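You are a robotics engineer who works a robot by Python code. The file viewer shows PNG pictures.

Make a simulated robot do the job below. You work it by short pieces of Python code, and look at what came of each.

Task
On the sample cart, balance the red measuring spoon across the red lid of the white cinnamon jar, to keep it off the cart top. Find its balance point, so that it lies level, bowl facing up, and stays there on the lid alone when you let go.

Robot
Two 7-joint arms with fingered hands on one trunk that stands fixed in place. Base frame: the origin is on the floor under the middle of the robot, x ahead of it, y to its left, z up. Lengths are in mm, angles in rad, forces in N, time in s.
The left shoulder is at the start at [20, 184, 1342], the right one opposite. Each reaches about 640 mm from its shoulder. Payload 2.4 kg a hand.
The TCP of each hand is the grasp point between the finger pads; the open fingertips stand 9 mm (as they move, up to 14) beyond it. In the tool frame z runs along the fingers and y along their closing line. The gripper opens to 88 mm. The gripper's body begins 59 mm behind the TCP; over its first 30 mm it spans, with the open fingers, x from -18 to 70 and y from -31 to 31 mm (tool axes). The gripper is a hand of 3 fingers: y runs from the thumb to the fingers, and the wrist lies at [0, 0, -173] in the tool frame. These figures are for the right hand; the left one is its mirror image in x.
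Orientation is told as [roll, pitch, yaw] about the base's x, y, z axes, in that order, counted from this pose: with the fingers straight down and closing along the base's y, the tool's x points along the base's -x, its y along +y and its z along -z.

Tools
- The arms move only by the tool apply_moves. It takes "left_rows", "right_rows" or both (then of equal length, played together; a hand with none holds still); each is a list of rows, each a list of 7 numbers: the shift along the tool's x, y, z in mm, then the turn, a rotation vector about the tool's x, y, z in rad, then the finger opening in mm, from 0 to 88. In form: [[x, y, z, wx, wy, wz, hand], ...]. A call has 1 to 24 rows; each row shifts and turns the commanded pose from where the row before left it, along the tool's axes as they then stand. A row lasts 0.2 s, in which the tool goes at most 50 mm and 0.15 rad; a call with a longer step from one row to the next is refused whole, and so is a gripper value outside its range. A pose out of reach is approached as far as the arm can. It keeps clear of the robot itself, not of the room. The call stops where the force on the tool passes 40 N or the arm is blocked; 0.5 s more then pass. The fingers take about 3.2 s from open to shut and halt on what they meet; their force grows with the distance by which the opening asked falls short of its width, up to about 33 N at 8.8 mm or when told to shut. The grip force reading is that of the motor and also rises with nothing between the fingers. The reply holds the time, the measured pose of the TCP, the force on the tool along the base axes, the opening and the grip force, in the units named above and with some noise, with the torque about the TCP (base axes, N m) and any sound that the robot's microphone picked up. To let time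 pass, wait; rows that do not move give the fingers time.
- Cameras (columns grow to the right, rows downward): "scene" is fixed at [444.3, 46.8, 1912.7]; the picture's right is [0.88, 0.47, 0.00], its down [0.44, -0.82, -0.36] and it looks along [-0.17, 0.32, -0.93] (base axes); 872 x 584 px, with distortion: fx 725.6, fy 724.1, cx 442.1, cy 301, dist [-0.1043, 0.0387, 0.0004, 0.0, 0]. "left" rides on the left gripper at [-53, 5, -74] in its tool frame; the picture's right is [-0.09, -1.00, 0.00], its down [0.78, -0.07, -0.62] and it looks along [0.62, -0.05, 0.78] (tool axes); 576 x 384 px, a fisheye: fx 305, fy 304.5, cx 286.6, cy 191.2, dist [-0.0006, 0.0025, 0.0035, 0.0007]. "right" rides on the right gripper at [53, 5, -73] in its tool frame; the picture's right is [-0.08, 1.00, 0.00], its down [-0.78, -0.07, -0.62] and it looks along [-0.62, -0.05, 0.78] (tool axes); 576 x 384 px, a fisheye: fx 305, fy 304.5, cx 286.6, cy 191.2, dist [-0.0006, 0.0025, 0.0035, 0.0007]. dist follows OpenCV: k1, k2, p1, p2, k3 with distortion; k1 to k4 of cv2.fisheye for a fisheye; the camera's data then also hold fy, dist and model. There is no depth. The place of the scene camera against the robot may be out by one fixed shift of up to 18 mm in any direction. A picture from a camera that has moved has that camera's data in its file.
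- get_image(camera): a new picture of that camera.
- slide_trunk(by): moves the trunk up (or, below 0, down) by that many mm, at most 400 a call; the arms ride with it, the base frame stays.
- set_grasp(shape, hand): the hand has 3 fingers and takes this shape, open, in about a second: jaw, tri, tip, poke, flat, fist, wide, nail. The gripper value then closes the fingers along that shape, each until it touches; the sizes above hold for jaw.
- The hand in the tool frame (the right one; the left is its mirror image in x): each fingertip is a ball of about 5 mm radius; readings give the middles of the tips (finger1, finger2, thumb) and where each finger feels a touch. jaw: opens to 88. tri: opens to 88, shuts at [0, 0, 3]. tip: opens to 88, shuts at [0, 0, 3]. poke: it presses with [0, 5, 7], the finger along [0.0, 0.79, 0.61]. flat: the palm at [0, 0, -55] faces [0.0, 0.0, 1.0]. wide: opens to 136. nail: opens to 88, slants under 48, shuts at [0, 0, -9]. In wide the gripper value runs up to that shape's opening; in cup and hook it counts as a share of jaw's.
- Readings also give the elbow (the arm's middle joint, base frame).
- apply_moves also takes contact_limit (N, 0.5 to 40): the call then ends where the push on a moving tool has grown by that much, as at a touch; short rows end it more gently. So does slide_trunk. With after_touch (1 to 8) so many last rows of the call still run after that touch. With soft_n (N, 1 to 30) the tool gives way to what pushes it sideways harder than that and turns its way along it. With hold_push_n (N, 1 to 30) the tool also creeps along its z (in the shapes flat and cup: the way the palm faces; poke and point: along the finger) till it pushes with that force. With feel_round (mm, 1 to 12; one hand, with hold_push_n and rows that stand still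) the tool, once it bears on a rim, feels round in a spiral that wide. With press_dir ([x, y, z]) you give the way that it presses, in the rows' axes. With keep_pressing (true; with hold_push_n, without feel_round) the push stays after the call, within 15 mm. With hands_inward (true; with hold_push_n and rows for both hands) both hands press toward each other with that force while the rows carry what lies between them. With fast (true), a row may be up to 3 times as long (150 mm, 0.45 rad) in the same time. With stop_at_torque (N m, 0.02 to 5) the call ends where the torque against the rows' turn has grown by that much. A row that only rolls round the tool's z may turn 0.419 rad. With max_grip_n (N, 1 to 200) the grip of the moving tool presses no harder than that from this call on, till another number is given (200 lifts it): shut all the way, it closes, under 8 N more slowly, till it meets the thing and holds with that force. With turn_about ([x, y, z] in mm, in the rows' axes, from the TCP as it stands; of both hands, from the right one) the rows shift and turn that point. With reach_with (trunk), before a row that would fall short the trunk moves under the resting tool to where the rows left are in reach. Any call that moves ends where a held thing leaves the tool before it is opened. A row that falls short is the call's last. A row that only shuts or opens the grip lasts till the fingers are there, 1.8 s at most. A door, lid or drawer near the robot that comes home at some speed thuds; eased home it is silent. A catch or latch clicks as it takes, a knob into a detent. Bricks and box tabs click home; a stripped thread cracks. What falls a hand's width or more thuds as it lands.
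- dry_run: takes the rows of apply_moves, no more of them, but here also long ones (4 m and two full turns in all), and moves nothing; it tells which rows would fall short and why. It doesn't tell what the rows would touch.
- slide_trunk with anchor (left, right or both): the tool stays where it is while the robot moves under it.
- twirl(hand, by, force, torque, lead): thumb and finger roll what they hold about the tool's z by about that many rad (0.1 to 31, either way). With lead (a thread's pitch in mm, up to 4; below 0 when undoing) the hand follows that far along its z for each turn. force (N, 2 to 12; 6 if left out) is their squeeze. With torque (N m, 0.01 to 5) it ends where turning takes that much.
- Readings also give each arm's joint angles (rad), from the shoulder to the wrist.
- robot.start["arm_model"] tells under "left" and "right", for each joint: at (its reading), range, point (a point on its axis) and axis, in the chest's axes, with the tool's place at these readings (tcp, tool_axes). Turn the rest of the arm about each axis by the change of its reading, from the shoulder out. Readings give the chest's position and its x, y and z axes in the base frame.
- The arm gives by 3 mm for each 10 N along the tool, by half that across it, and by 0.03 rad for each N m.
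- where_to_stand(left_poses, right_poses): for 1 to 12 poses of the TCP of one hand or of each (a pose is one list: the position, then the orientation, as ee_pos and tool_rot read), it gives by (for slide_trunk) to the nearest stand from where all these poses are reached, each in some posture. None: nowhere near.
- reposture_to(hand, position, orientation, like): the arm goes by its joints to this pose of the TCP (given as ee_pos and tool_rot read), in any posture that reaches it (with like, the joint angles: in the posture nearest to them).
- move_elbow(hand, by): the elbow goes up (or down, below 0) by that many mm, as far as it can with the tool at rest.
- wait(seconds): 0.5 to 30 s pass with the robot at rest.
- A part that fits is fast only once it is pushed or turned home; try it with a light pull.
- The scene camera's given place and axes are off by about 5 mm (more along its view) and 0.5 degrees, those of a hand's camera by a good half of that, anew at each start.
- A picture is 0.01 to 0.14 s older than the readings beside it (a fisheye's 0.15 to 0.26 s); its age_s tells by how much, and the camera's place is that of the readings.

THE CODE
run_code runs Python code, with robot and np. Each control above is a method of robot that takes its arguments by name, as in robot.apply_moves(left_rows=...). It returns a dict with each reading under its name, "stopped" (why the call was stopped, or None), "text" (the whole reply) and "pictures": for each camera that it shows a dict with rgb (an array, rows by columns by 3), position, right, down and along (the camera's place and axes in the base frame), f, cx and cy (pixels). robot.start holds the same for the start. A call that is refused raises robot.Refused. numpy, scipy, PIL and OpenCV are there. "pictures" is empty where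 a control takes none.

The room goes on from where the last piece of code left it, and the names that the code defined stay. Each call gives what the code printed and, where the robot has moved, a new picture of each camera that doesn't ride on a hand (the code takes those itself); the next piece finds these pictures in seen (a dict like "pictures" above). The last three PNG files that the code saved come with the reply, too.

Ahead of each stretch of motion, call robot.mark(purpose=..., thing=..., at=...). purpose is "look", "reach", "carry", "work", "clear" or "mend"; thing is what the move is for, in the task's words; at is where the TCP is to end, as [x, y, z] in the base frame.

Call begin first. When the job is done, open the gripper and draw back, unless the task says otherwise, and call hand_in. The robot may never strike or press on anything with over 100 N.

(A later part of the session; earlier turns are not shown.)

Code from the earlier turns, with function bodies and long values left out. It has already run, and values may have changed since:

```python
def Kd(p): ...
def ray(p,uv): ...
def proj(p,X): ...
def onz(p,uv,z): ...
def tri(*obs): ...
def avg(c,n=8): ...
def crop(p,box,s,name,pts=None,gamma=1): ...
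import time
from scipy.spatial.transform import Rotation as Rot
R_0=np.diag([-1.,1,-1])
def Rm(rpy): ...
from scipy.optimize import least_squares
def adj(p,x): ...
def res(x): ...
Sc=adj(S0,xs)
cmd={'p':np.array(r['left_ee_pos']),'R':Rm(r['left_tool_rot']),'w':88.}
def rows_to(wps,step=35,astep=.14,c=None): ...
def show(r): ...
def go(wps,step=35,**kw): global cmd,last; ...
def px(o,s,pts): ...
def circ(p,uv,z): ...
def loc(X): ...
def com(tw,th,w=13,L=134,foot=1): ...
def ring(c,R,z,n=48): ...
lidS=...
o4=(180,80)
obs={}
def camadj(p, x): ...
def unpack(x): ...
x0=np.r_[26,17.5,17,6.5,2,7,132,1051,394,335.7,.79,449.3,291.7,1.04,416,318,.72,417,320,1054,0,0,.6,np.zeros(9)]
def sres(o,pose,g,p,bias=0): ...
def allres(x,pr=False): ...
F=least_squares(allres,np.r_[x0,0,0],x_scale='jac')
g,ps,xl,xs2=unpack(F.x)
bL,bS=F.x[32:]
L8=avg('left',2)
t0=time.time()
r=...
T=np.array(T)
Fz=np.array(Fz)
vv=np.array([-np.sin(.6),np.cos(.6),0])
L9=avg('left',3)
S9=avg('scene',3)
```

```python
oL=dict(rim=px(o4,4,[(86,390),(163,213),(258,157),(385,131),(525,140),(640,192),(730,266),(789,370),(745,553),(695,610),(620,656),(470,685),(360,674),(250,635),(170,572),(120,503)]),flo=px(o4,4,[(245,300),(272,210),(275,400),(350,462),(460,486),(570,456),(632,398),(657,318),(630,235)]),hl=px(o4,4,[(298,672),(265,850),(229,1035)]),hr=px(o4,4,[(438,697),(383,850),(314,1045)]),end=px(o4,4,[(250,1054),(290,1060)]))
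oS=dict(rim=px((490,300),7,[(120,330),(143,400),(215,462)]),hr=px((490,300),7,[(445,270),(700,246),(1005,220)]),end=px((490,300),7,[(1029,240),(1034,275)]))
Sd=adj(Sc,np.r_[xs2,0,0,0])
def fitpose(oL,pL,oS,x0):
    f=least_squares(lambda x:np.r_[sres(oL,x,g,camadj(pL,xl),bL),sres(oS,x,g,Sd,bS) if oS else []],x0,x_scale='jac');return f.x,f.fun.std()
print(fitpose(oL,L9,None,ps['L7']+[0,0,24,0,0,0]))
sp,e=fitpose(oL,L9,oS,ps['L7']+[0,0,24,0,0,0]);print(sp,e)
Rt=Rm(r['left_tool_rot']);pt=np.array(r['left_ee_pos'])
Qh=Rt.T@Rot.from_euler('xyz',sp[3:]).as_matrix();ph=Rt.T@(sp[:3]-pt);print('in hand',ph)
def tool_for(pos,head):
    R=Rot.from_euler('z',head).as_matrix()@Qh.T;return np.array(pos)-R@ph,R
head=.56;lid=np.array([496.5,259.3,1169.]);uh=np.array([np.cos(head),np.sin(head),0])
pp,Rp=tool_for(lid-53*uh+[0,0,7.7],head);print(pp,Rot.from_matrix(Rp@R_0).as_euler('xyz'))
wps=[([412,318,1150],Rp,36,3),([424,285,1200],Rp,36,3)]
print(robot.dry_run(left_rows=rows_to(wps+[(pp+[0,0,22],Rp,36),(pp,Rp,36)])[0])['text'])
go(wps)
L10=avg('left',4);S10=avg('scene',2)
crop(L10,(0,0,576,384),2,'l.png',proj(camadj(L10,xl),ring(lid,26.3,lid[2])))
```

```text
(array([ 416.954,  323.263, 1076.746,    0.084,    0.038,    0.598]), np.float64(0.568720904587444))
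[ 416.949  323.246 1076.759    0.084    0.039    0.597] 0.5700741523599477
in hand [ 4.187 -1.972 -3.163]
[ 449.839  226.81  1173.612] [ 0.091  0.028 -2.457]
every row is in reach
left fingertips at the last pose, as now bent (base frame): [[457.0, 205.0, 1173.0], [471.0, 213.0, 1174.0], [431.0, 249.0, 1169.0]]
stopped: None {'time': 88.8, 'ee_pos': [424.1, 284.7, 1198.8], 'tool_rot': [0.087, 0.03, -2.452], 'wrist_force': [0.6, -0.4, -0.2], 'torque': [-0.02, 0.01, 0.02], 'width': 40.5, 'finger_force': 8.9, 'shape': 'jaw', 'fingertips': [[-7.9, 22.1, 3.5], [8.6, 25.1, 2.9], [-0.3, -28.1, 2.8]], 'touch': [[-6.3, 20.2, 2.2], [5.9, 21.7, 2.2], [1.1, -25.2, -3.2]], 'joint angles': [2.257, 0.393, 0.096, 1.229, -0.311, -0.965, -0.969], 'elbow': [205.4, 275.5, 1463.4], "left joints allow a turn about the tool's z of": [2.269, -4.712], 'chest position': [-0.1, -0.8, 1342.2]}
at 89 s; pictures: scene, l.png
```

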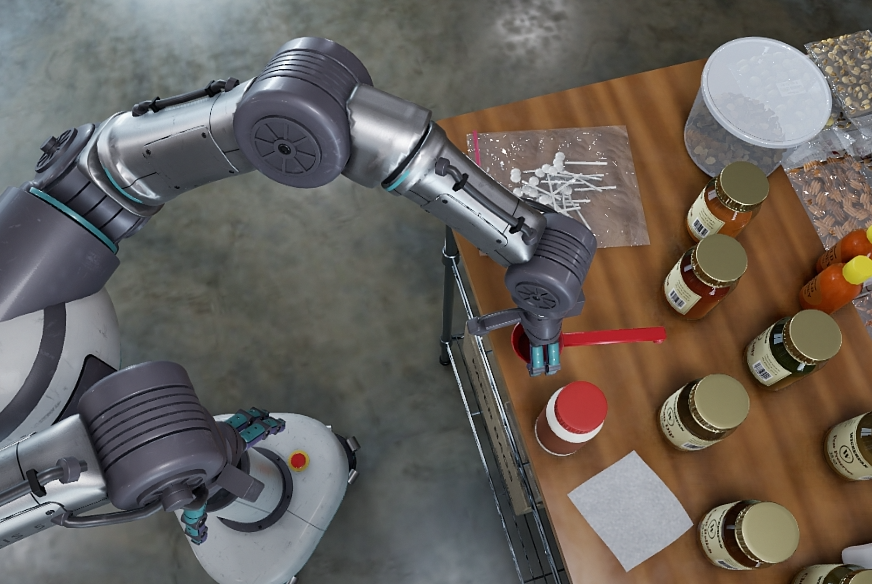

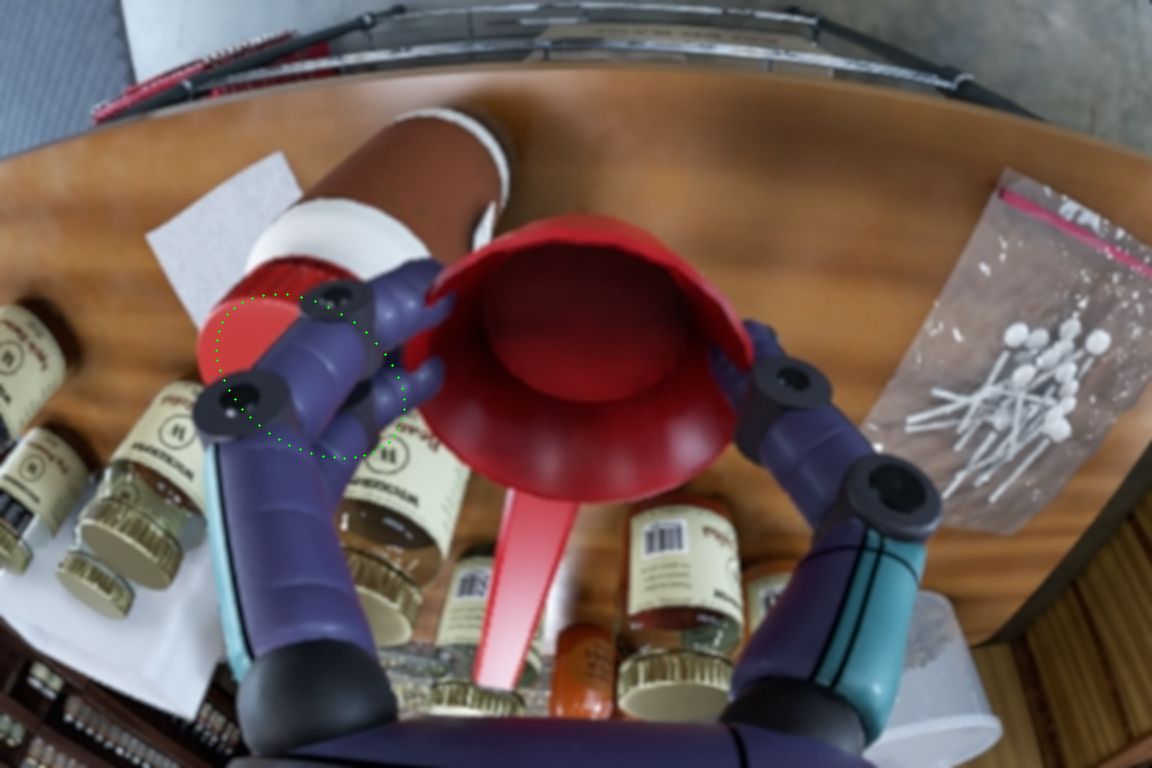

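```python
crop(L10,(85,45,265,205),6,'a.png',gamma=.8)
lidL10=px((0,0),2,[(198,350),(205,325),(225,305),(255,296),(290,300),(203,382)])
for z in(1166,1169,1172,1175):
    c,_=circ(Sd,lidS,z);print(z,c,(np.linalg.norm(onz(camadj(L10,xl),lidL10,z)[:,:2]-c[:2],axis=1)-c[2]).round(1),(np.linalg.norm(onz(L10,lidL10,z)[:,:2]-c[:2],axis=1)-c[2]).round(1))
```

```text
1166 [497.   259.98  26.31] [ 8.8  6.   2.8 -0.1 -2.7 11.5] [11.   8.   4.2  0.6 -2.7 13.8]
1169 [496.78 259.1   26.2 ] [ 5.8  4.   2.   0.3 -1.2  7.8] [ 8.   5.8  3.2  0.8 -1.4 10.1]
1172 [496.57 258.22  26.1 ] [3.1 2.2 1.5 1.  0.5 4.1] [5.1 3.9 2.5 1.3 0.1 6.4]
1175 [496.35 257.34  25.99] [0.6 0.9 1.4 2.1 2.4 0.6] [2.5 2.3 2.2 2.1 1.9 2.9]
at 89 s; pictures: a.png
```

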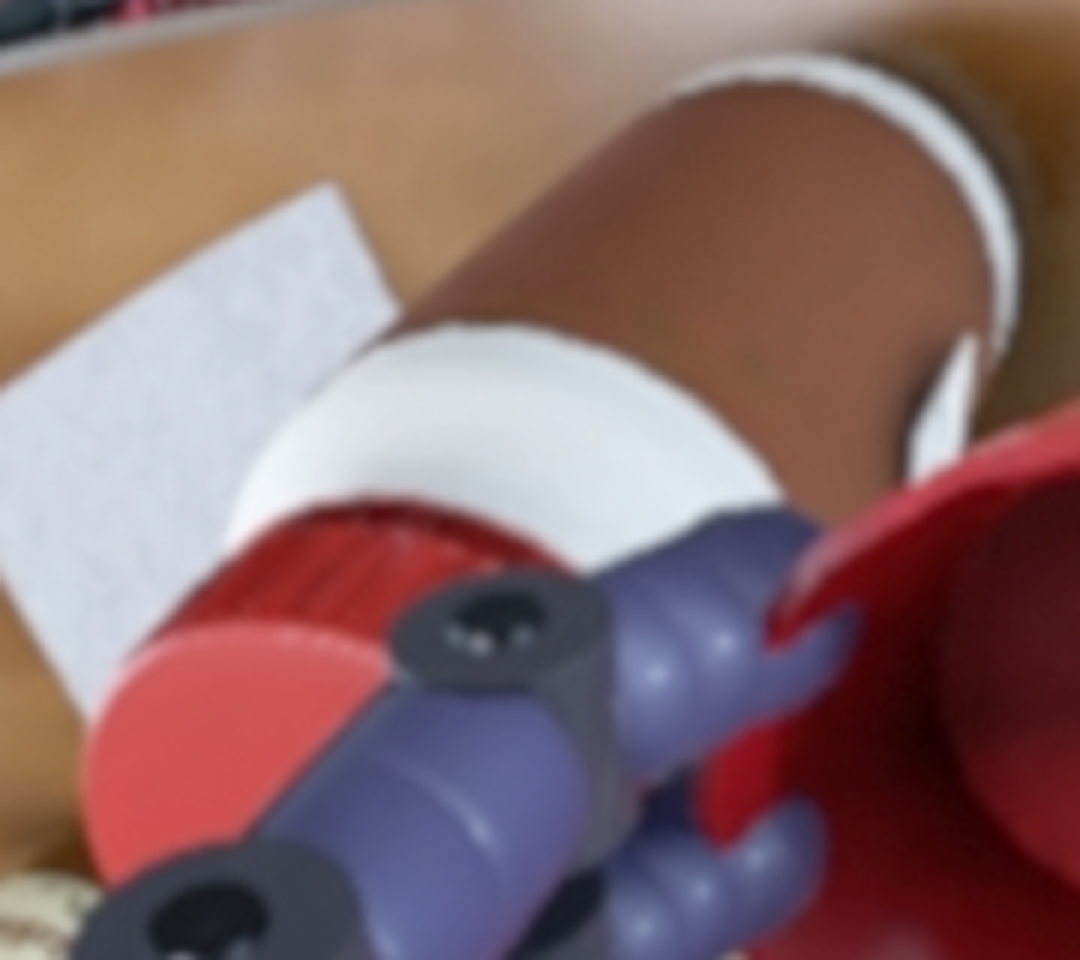

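```python
lidL10=px((85,45),6,[(100,875),(82,790),(92,720),(130,662),(190,630),(260,622),(330,630),(388,652)])
lid=np.array([495.7,257.3,1174.]);pp,Rp=tool_for(lid-53.5*uh+[0,0,7.7],head);print(pp)
go([([433,252,1202],Rp,36,2),(pp+[0,0,17],Rp,36,3)])
L11=avg('left',4);S11=avg('scene',4);R11=avg('right',4)
crop(L11,(170,80,400,360),4,'l.png',proj(camadj(L11,xl),ring(lid,26.3,lid[2])),gamma=.8)
crop(S11,(500,340,700,470),6,'a.png',gamma=.8)
crop(R11,(400,150,540,290),6,'r.png',gamma=.8)
```

```text
[ 448.615  224.545 1178.612]
stopped: None {'time': 90.4, 'ee_pos': [447.4, 226.2, 1194.4], 'tool_rot': [0.087, 0.029, -2.452], 'wrist_force': [0.4, -0.2, 0.6], 'torque': [-0.03, -0.02, 0.01], 'width': 40.5, 'finger_force': 8.9, 'shape': 'jaw', 'fingertips': [[-7.9, 22.1, 3.5], [8.6, 25.1, 2.9], [-0.3, -28.1, 2.8]], 'touch': [[-5.6, 20.1, 2.2], [7.3, 21.9, 2.4], [0.8, -25.1, -3.1]], 'joint angles': [2.164, 0.237, 0.168, 1.122, -0.255, -0.99, -0.859], 'elbow': [225.2, 238.2, 1448.7], "left joints allow a turn about the tool's z of": [2.443, -4.538], 'chest position': [0.0, -0.5, 1342.2]}
at 90 s; pictures: scene, l.png, a.png, r.png
```

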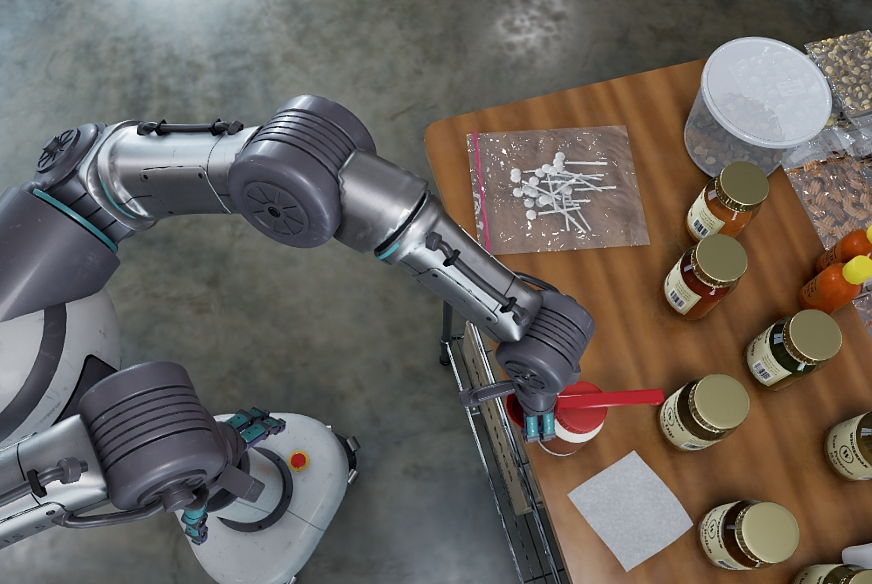

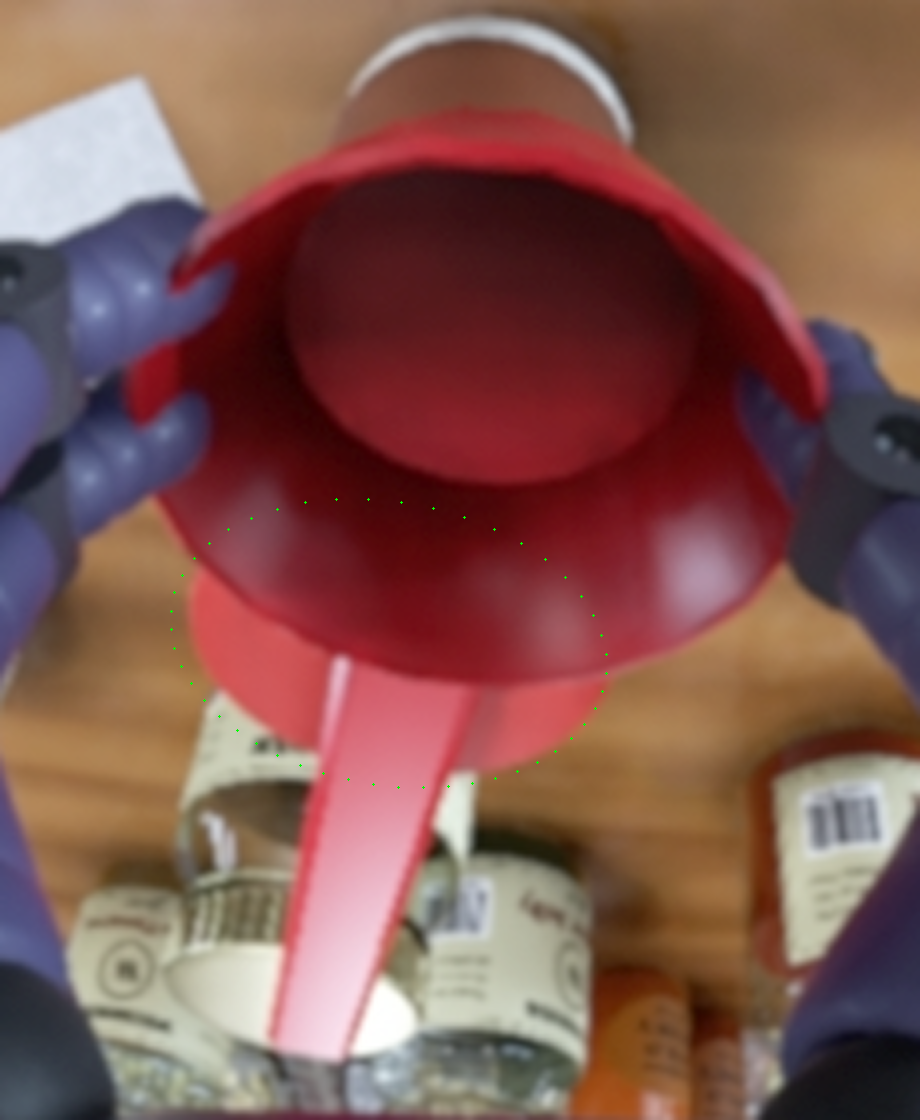

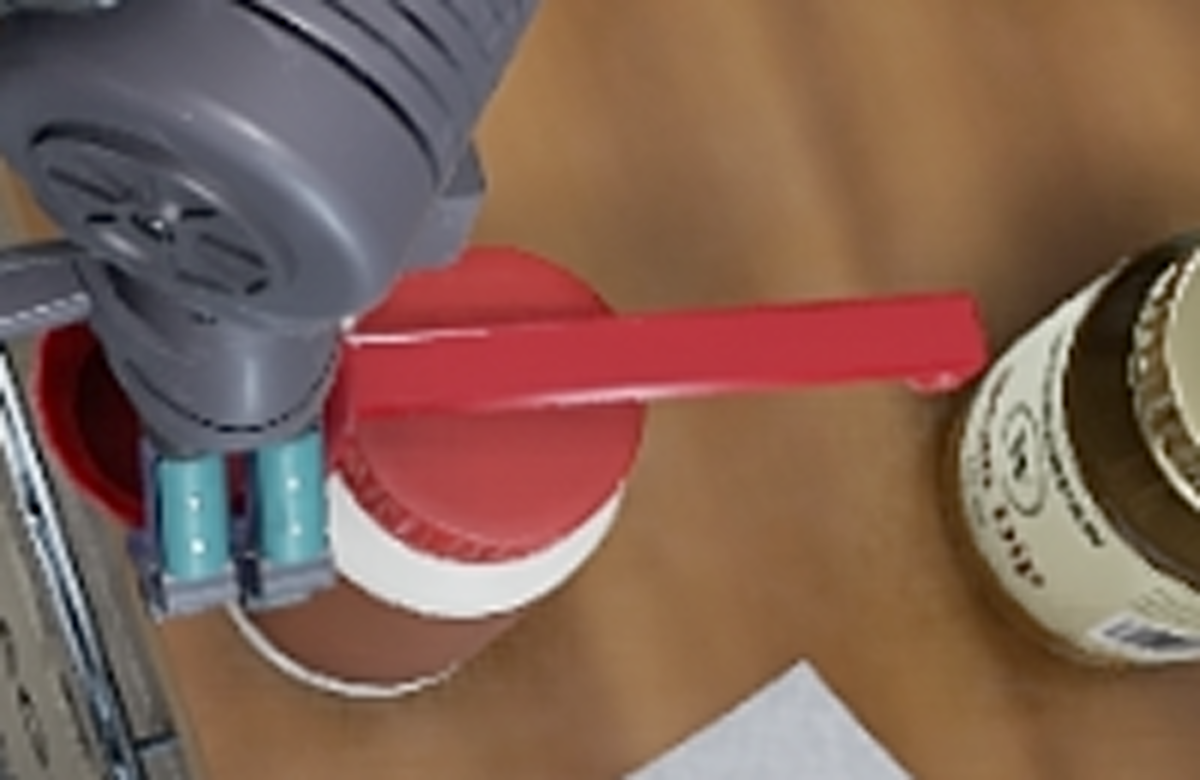

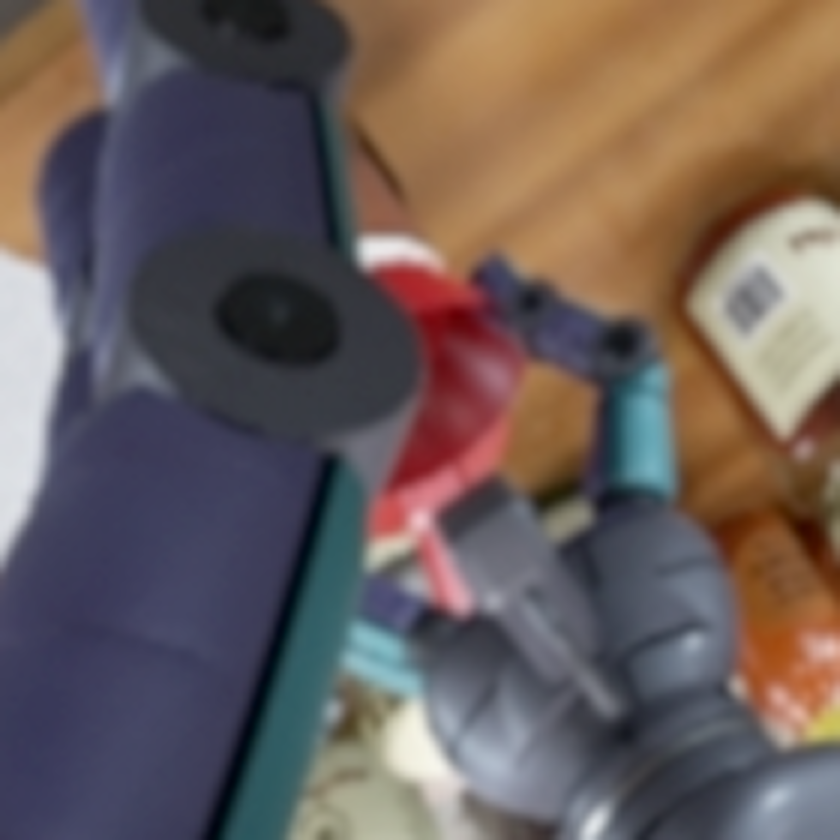

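```python
lidL11=px((170,80),4,[(195,570),(188,610),(200,665),(240,712),(310,750),(480,769),(540,755),(585,722),(604,680)])
oS11=dict(rim=px((500,340),6,[(45,335),(33,390),(50,455),(95,507),(135,528)]),hr=px((500,340),6,[(360,333),(620,316),(800,303),(965,291)]),hlb=px((500,340),6,[(380,420),(650,402),(890,382)]),end=px((500,340),6,[(981,315),(986,350)]))
def spoon_pose(r):
    Rt=Rm(r['left_tool_rot']);return np.r_[np.array(r['left_ee_pos'])+Rt@ph,Rot.from_matrix(Rt@Qh).as_euler('xyz')]
sp11=spoon_pose(last);print(sp11)
def cres(p,uv,c):
    F=lambda uv:np.linalg.norm(onz(p,uv,c[2])[:,:2]-c[:2],axis=1)-c[3]
    f0=F(uv);return f0/(np.hypot(F(uv+[.5,0])-f0,F(uv+[0,.5])-f0)*2)
def lr(x,use):
    S=adj(Sd,np.r_[x[4:7],0,0,0]);o=[x[4:7]/3,sres(oS11,sp11,g,S,bS),cres(S,lidS,x[:4])-bS]
    if 10 in use:o.append(cres(camadj(L10,xl),lidL10,x[:4]))
    if 11 in use:o.append(cres(camadj(L11,xl),lidL11,x[:4]))
    return np.concatenate(o)
for use in([10],[11],[10,11]):
    q=least_squares(lr,[496,258,1172,26,0,0,0],args=(use,));Q=Rot.from_euler('xyz',sp11[3:]).as_matrix()
    print(use,q.x,q.fun.std(),'lid in spoon frame',Q.T@(q.x[:3]-sp11[:3]))
print(q.fun.round(1))
```

```text
[ 449.138  230.536 1197.5      0.004   -0.001    0.565]
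[10] [ 493.864  256.888 1176.464   26.355   -2.049    0.513    2.013] 0.8035778821968154 lid in spoon frame [ 51.872  -1.789 -21.057]
[11] [ 495.795  258.975 1171.405   26.001   -1.208    0.909    1.651] 0.5909617818604243 lid in spoon frame [ 54.619  -1.079 -26.121]
[10, 11] [ 493.143  256.233 1175.54    25.243   -2.33     0.9     -0.707] 1.3286006844712992 lid in spoon frame [ 50.912  -1.959 -21.981]
[-0.8  0.3 -0.2  0.4  1.5  1.6  1.   0.2 -0.1 -0.7 -0.9 -1.1  0.   0.6
  0.5 -2.  -2.2 -1.  -0.4  0.7  1.6  2.1  1.9  1.8  1.   0.4 -0.4 -1.1
 -1.4  2.6  2.2  2.   1.6  0.6 -0.3 -0.6 -1.4 -0.3 -1.9 -1.9 -2.  -2.6
 -1.9 -0.2  0.3 -0.2]
at 90 s; pictures: none, as the robot has not moved
```

```python
r=robot.wait(seconds=.6);show(r)
L12=avg('left',4);S12=avg('scene',4)
print(L11['position'],L12['position'])
crop(L12,(200,205,340,290),8,'l.png',lidL11,gamma=.8)
crop(S12,(500,340,700,470),6,'a.png',np.concatenate(list(oS11.values())),gamma=.8)
```

```text
stopped: None {'time': 91.0, 'ee_pos': [447.4, 226.4, 1194.6], 'tool_rot': [0.087, 0.029, -2.452], 'wrist_force': [0.5, 0.3, -0.3], 'mean force': [-0.23, -0.16, -0.2], 'torque': [0.0, 0.02, 0.0], 'width': 40.5, 'finger_force': 8.6, 'shape': 'jaw', 'fingertips': [[-7.9, 22.1, 3.5], [8.6, 25.1, 2.9], [-0.3, -28.1, 2.8]], 'touch': [[-5.6, 20.0, 1.7], [7.1, 22.1, 3.0], [1.3, -25.3, -3.3]], 'joint angles': [2.166, 0.237, 0.168, 1.122, -0.255, -0.99, -0.86], 'elbow': [229.6, 236.0, 1453.1], 'chest position': [0.0, -0.6, 1342.2]}
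[ 404.1  190.8 1267.1] [ 404.   190.9 1267.2]
at 91 s; pictures: scene, l.png, a.png
```

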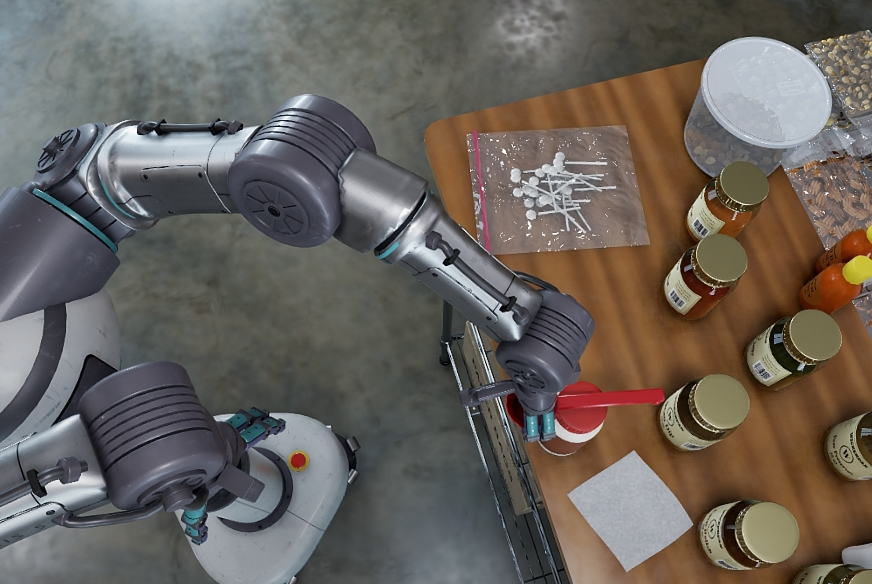

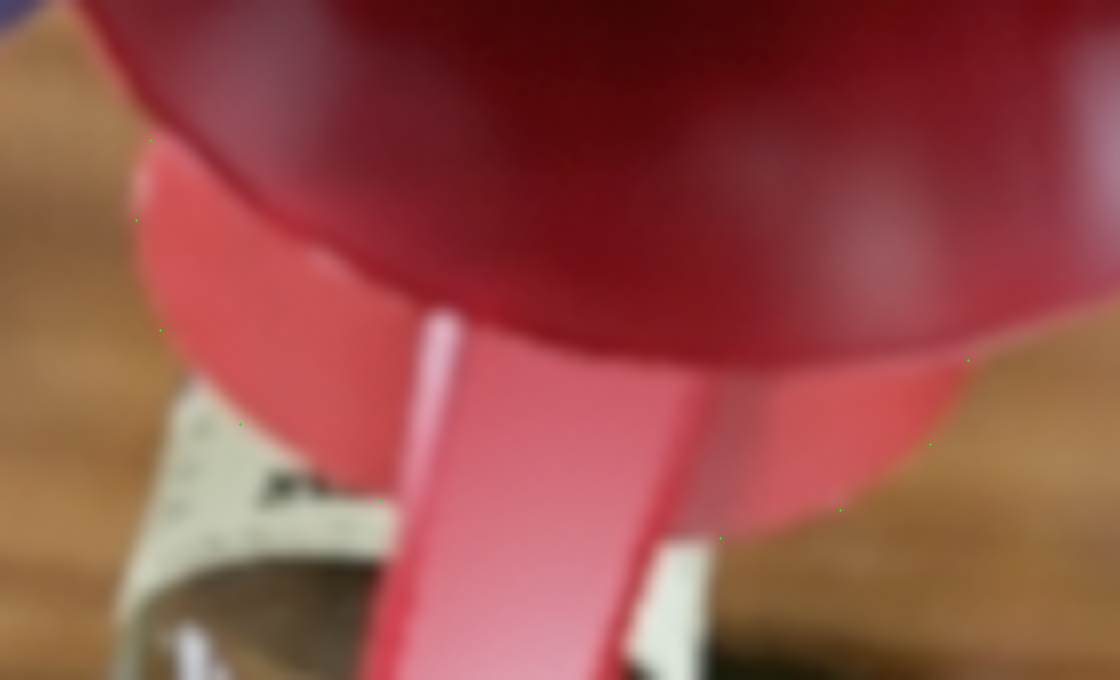

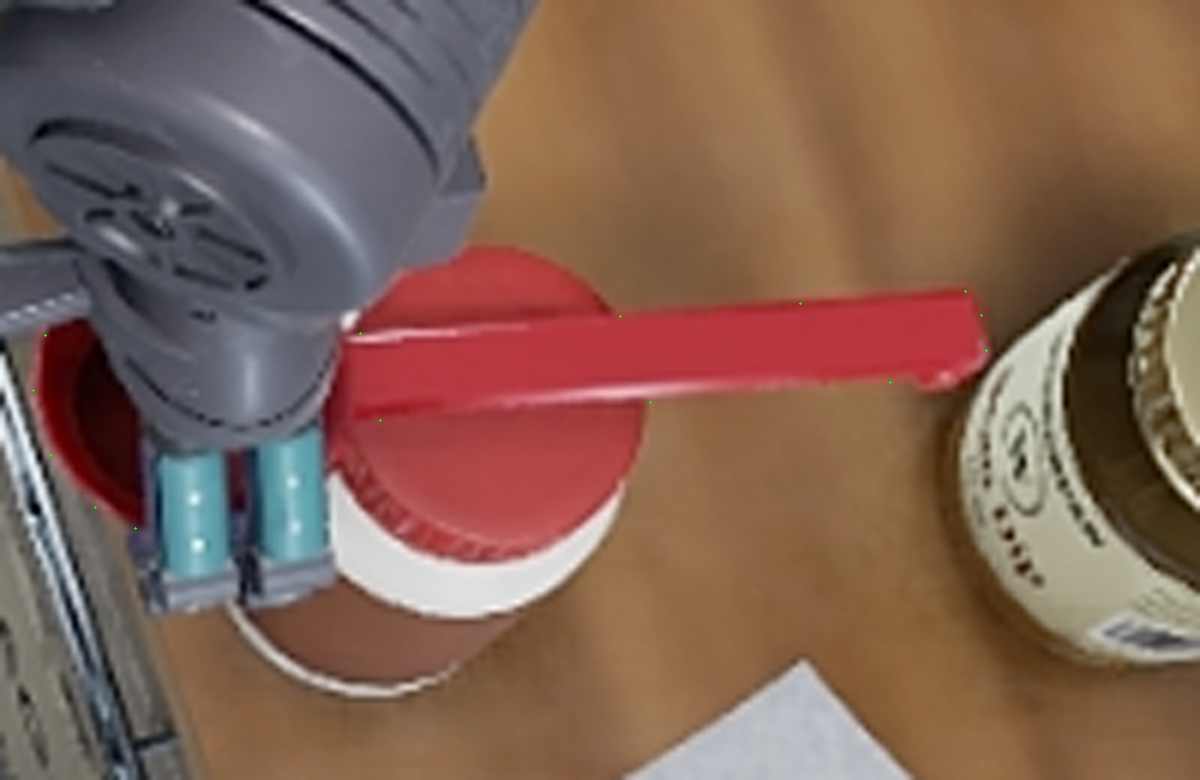

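```python
vh=np.array([-uh[1],uh[0],0])
robot.mark(purpose='carry',thing='red measuring spoon',at=[449,226,1176])
go([(cmd['p']+1.0*uh-1.0*vh+[0,0,-14],Rp,36,3)],contact_limit=2.5)
r=robot.wait(seconds=.5);show(r)
L13=avg('left',4);S13=avg('scene',4)
lid=np.array([495.8,259,1171.4])
crop(L13,(170,80,400,360),4,'r.png',np.concatenate(list(oL.values())),gamma=.8)
crop(L13,(190,215,340,305),8,'l.png',proj(camadj(L13,xl),ring(lid,26,lid[2])),gamma=.8)
crop(S13,(500,340,700,470),6,'a.png',gamma=.8)
```

```text
stopped: None {'time': 92.0, 'ee_pos': [448.6, 224.0, 1182.4], 'tool_rot': [0.087, 0.029, -2.452], 'wrist_force': [0.1, 1.2, -0.3], 'torque': [0.01, 0.05, 0.04], 'width': 40.5, 'finger_force': 8.3, 'shape': 'jaw', 'fingertips': [[-7.9, 22.1, 3.5], [8.6, 25.1, 2.9], [-0.3, -28.1, 2.8]], 'touch': [[-5.6, 19.9, 1.6], [7.0, 21.8, 2.0], [0.9, -25.0, -3.0]], 'joint angles': [2.131, 0.234, 0.169, 1.119, -0.255, -0.96, -0.859], 'elbow': [233.0, 234.2, 1444.6], "left joints allow a turn about the tool's z of": [2.443, -4.538], 'chest position': [0.1, -0.6, 1342.2]}
stopped: None {'time': 92.5, 'ee_pos': [448.5, 224.1, 1182.7], 'tool_rot': [0.087, 0.029, -2.452], 'wrist_force': [0.7, 0.0, -1.0], 'mean force': [-0.24, 0.16, -0.08], 'torque': [-0.01, 0.0, 0.01], 'width': 40.5, 'finger_force': 8.6, 'shape': 'jaw', 'fingertips': [[-7.9, 22.1, 3.5], [8.6, 25.1, 2.9], [-0.3, -28.1, 2.8]], 'touch': [[-5.6, 19.8, 1.1], [6.8, 22.2, 2.0], [1.7, -24.4, -2.8]], 'joint angles': [2.131, 0.234, 0.169, 1.119, -0.255, -0.96, -0.859], 'elbow': [229.4, 232.5, 1445.0], 'chest position': [0.0, -0.6, 1342.2]}
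at 93 s; pictures: scene, r.png, l.png, a.png
```

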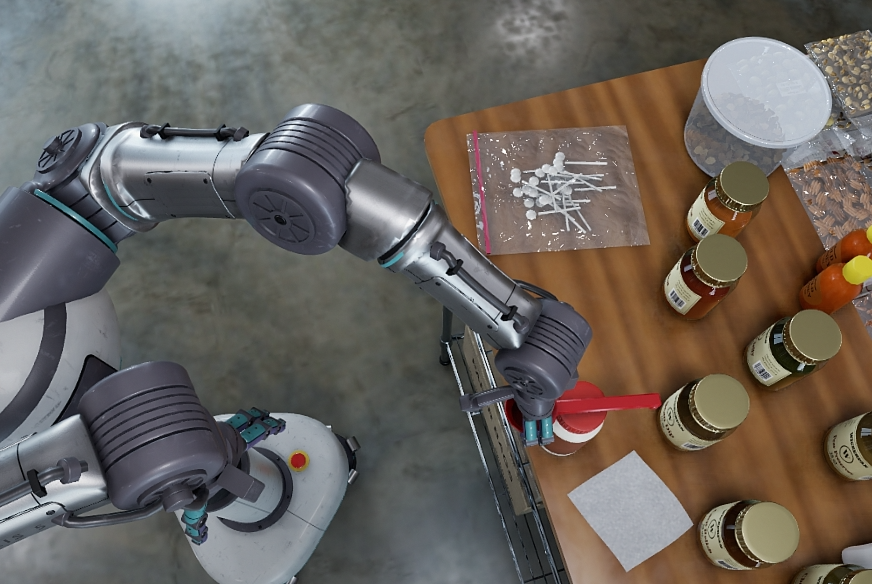

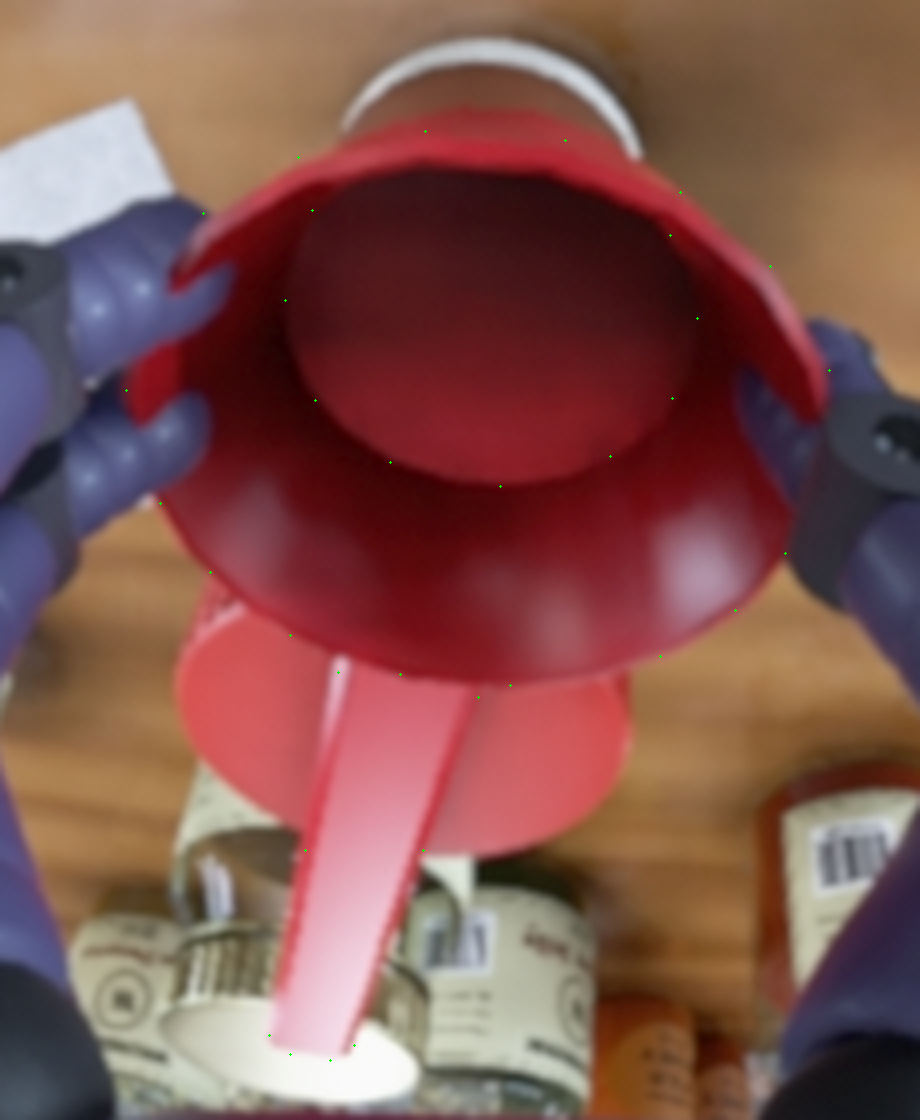

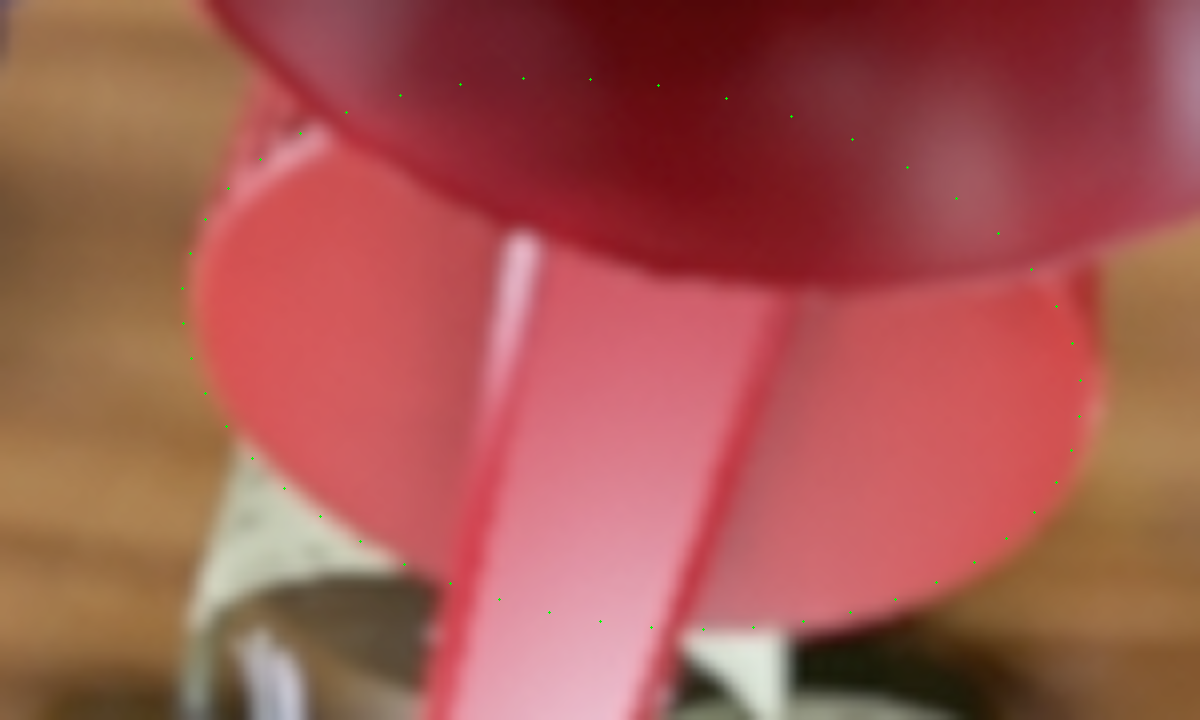

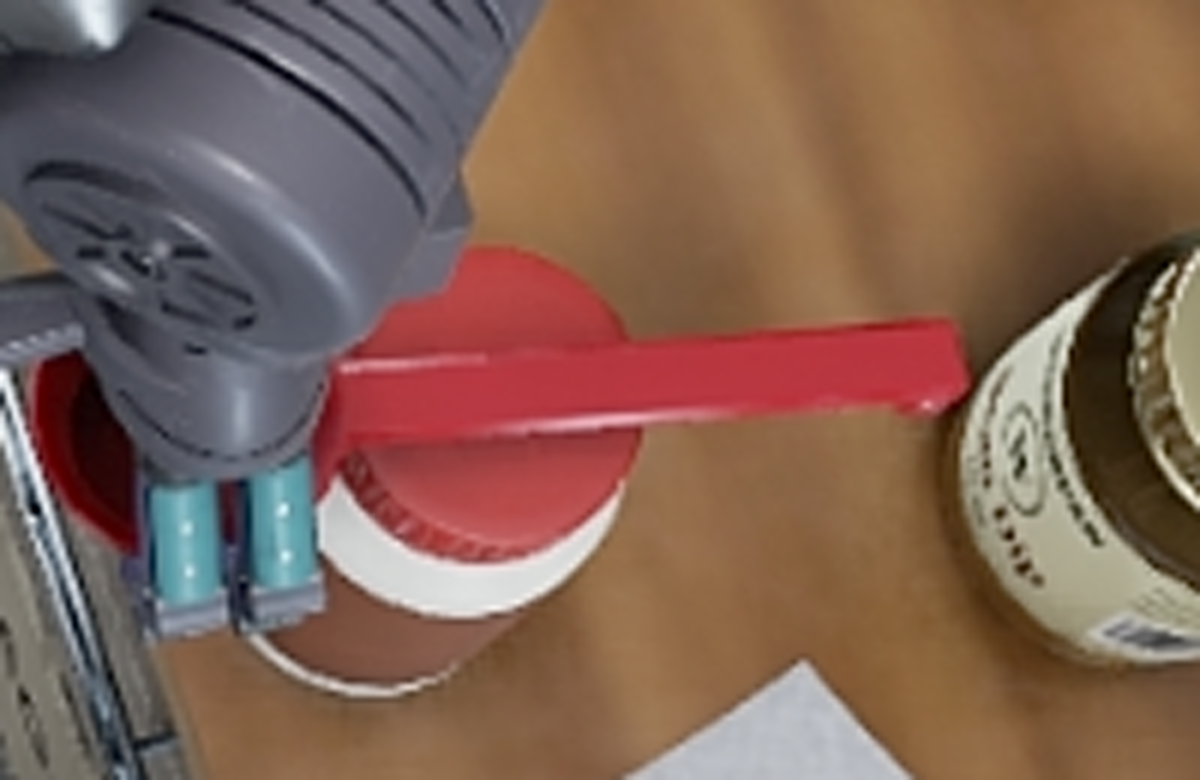

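```python
go([(cmd['p']+1.0*uh+1.5*vh+[0,0,-6.5],Rp,36,5)],contact_limit=1.5)
r=robot.wait(seconds=2);show(r)
L14=avg('left',4);S14=avg('scene',4)
crop(L14,(170,80,400,360),4,'r.png',np.concatenate(list(oL.values())),gamma=.8)
crop(L14,(190,220,340,315),8,'l.png',proj(camadj(L14,xl),ring(lid,26,lid[2])),gamma=.8)
crop(S14,(500,340,700,470),6,'a.png',gamma=.8)
```

```text
stopped: None {'time': 94.0, 'ee_pos': [449.3, 225.9, 1175.3], 'tool_rot': [0.087, 0.029, -2.452], 'wrist_force': [0.0, -0.3, 0.1], 'torque': [0.03, 0.0, 0.02], 'width': 40.6, 'finger_force': 9.3, 'shape': 'jaw', 'fingertips': [[-7.9, 22.1, 3.5], [8.6, 25.1, 2.9], [-0.3, -28.1, 2.8]], 'touch': [[-6.4, 20.5, 1.7], [7.5, 21.7, 1.9], [1.4, -24.8, -3.5]], 'joint angles': [2.112, 0.239, 0.168, 1.112, -0.257, -0.948, -0.864], 'elbow': [234.6, 237.5, 1438.2], "left joints allow a turn about the tool's z of": [2.443, -4.538], 'chest position': [0.0, -0.6, 1342.2]}
stopped: None {'time': 96.0, 'ee_pos': [449.3, 225.9, 1175.4], 'tool_rot': [0.087, 0.029, -2.452], 'wrist_force': [1.0, -0.4, 1.0], 'mean force': [0.12, 0.08, 0.19], 'torque': [-0.03, -0.01, -0.02], 'width': 40.6, 'finger_force': 8.8, 'shape': 'jaw', 'fingertips': [[-7.9, 22.1, 3.5], [8.6, 25.1, 2.9], [-0.3, -28.1, 2.8]], 'touch': [[-5.7, 19.8, 1.9], [7.2, 22.0, 1.6], [1.2, -25.1, -2.3]], 'joint angles': [2.114, 0.239, 0.168, 1.112, -0.257, -0.948, -0.864], 'elbow': [232.5, 236.6, 1441.4], 'chest position': [0.0, -0.6, 1342.2]}
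at 96 s; pictures: scene, r.png, l.png, a.png
```

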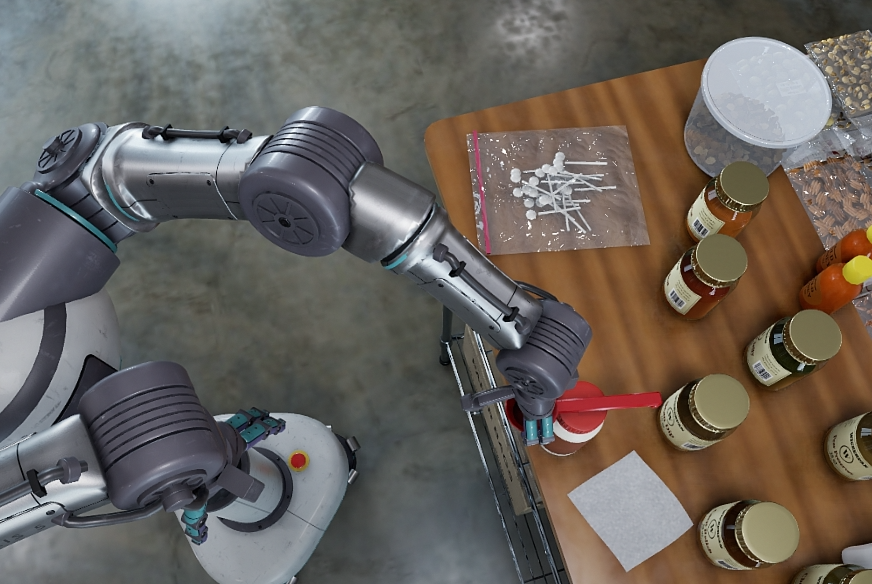

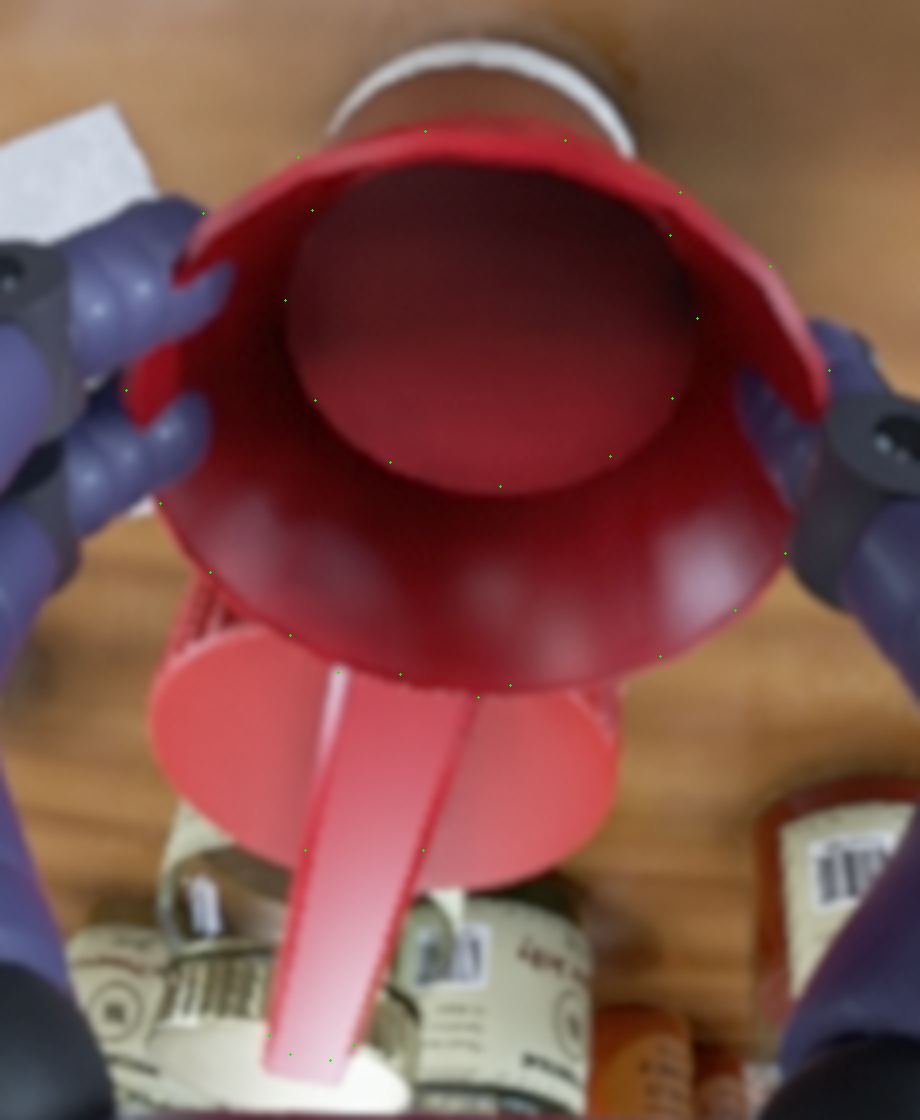

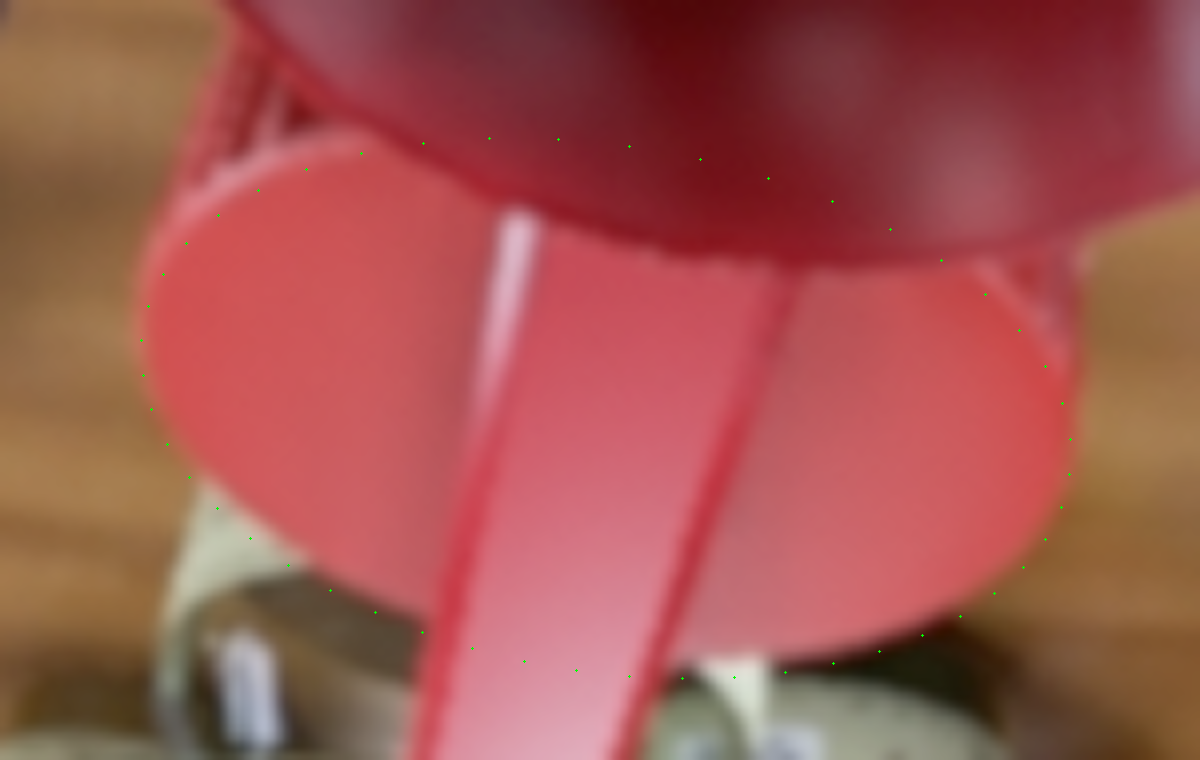

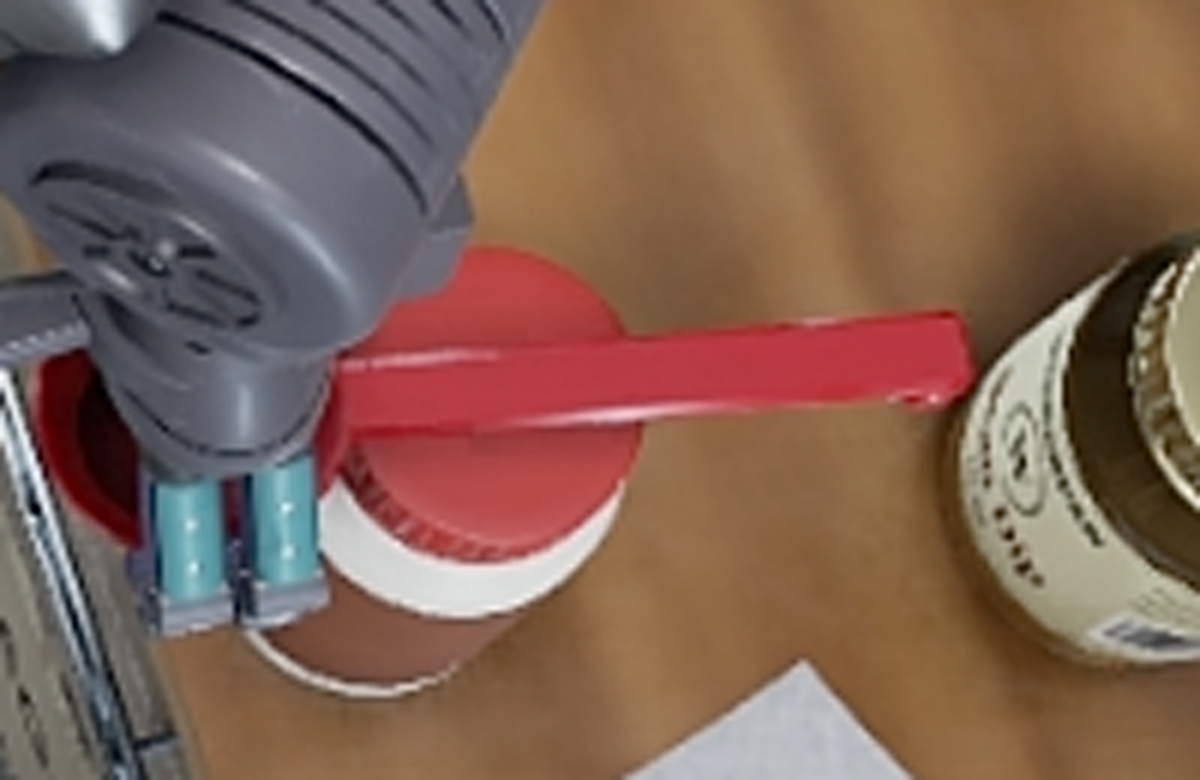

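```python
robot.mark(purpose='clear',thing='red measuring spoon',at=[449,226,1175])
go([(cmd['p'],Rp,w,1) for w in (39,42,45,48,51)])
r=robot.wait(seconds=1);show(r)
L15=avg('left',4);S15=avg('scene',4)
crop(L15,(150,80,420,360),4,'r.png',np.concatenate(list(oL.values())),gamma=.8)
crop(S15,(500,340,700,470),6,'a.png',gamma=.8)
```

```text
stopped: None {'time': 97.6, 'ee_pos': [449.3, 225.9, 1175.3], 'tool_rot': [0.087, 0.029, -2.452], 'wrist_force': [0.2, -0.6, 0.3], 'mean force': [0.05, -0.11, 0.1], 'torque': [-0.02, 0.04, -0.01], 'width': 51.1, 'finger_force': 0.0, 'shape': 'jaw', 'fingertips': [[-8.3, 31.0, 2.6], [7.8, 30.7, 3.4], [0.1, -31.9, 2.9]], 'joint angles': [2.112, 0.239, 0.168, 1.112, -0.257, -0.948, -0.864], 'elbow': [231.4, 239.6, 1440.8], "left joints allow a turn about the tool's z of": [2.443, -4.538], 'chest position': [0.0, -0.6, 1342.2]}
stopped: None {'time': 98.6, 'ee_pos': [449.3, 225.9, 1175.3], 'tool_rot': [0.087, 0.029, -2.452], 'wrist_force': [0.0, -0.3, 0.1], 'mean force': [-0.1, 0.17, 0.03], 'torque': [0.02, 0.02, -0.01], 'width': 51.0, 'finger_force': 0.1, 'shape': 'jaw', 'fingertips': [[-8.3, 31.0, 2.6], [7.8, 30.7, 3.4], [0.1, -31.9, 2.9]], 'joint angles': [2.112, 0.239, 0.168, 1.112, -0.257, -0.948, -0.864], 'elbow': [231.4, 239.6, 1440.8], 'chest position': [0.0, -0.6, 1342.2]}
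at 99 s; pictures: scene, r.png, a.png
```

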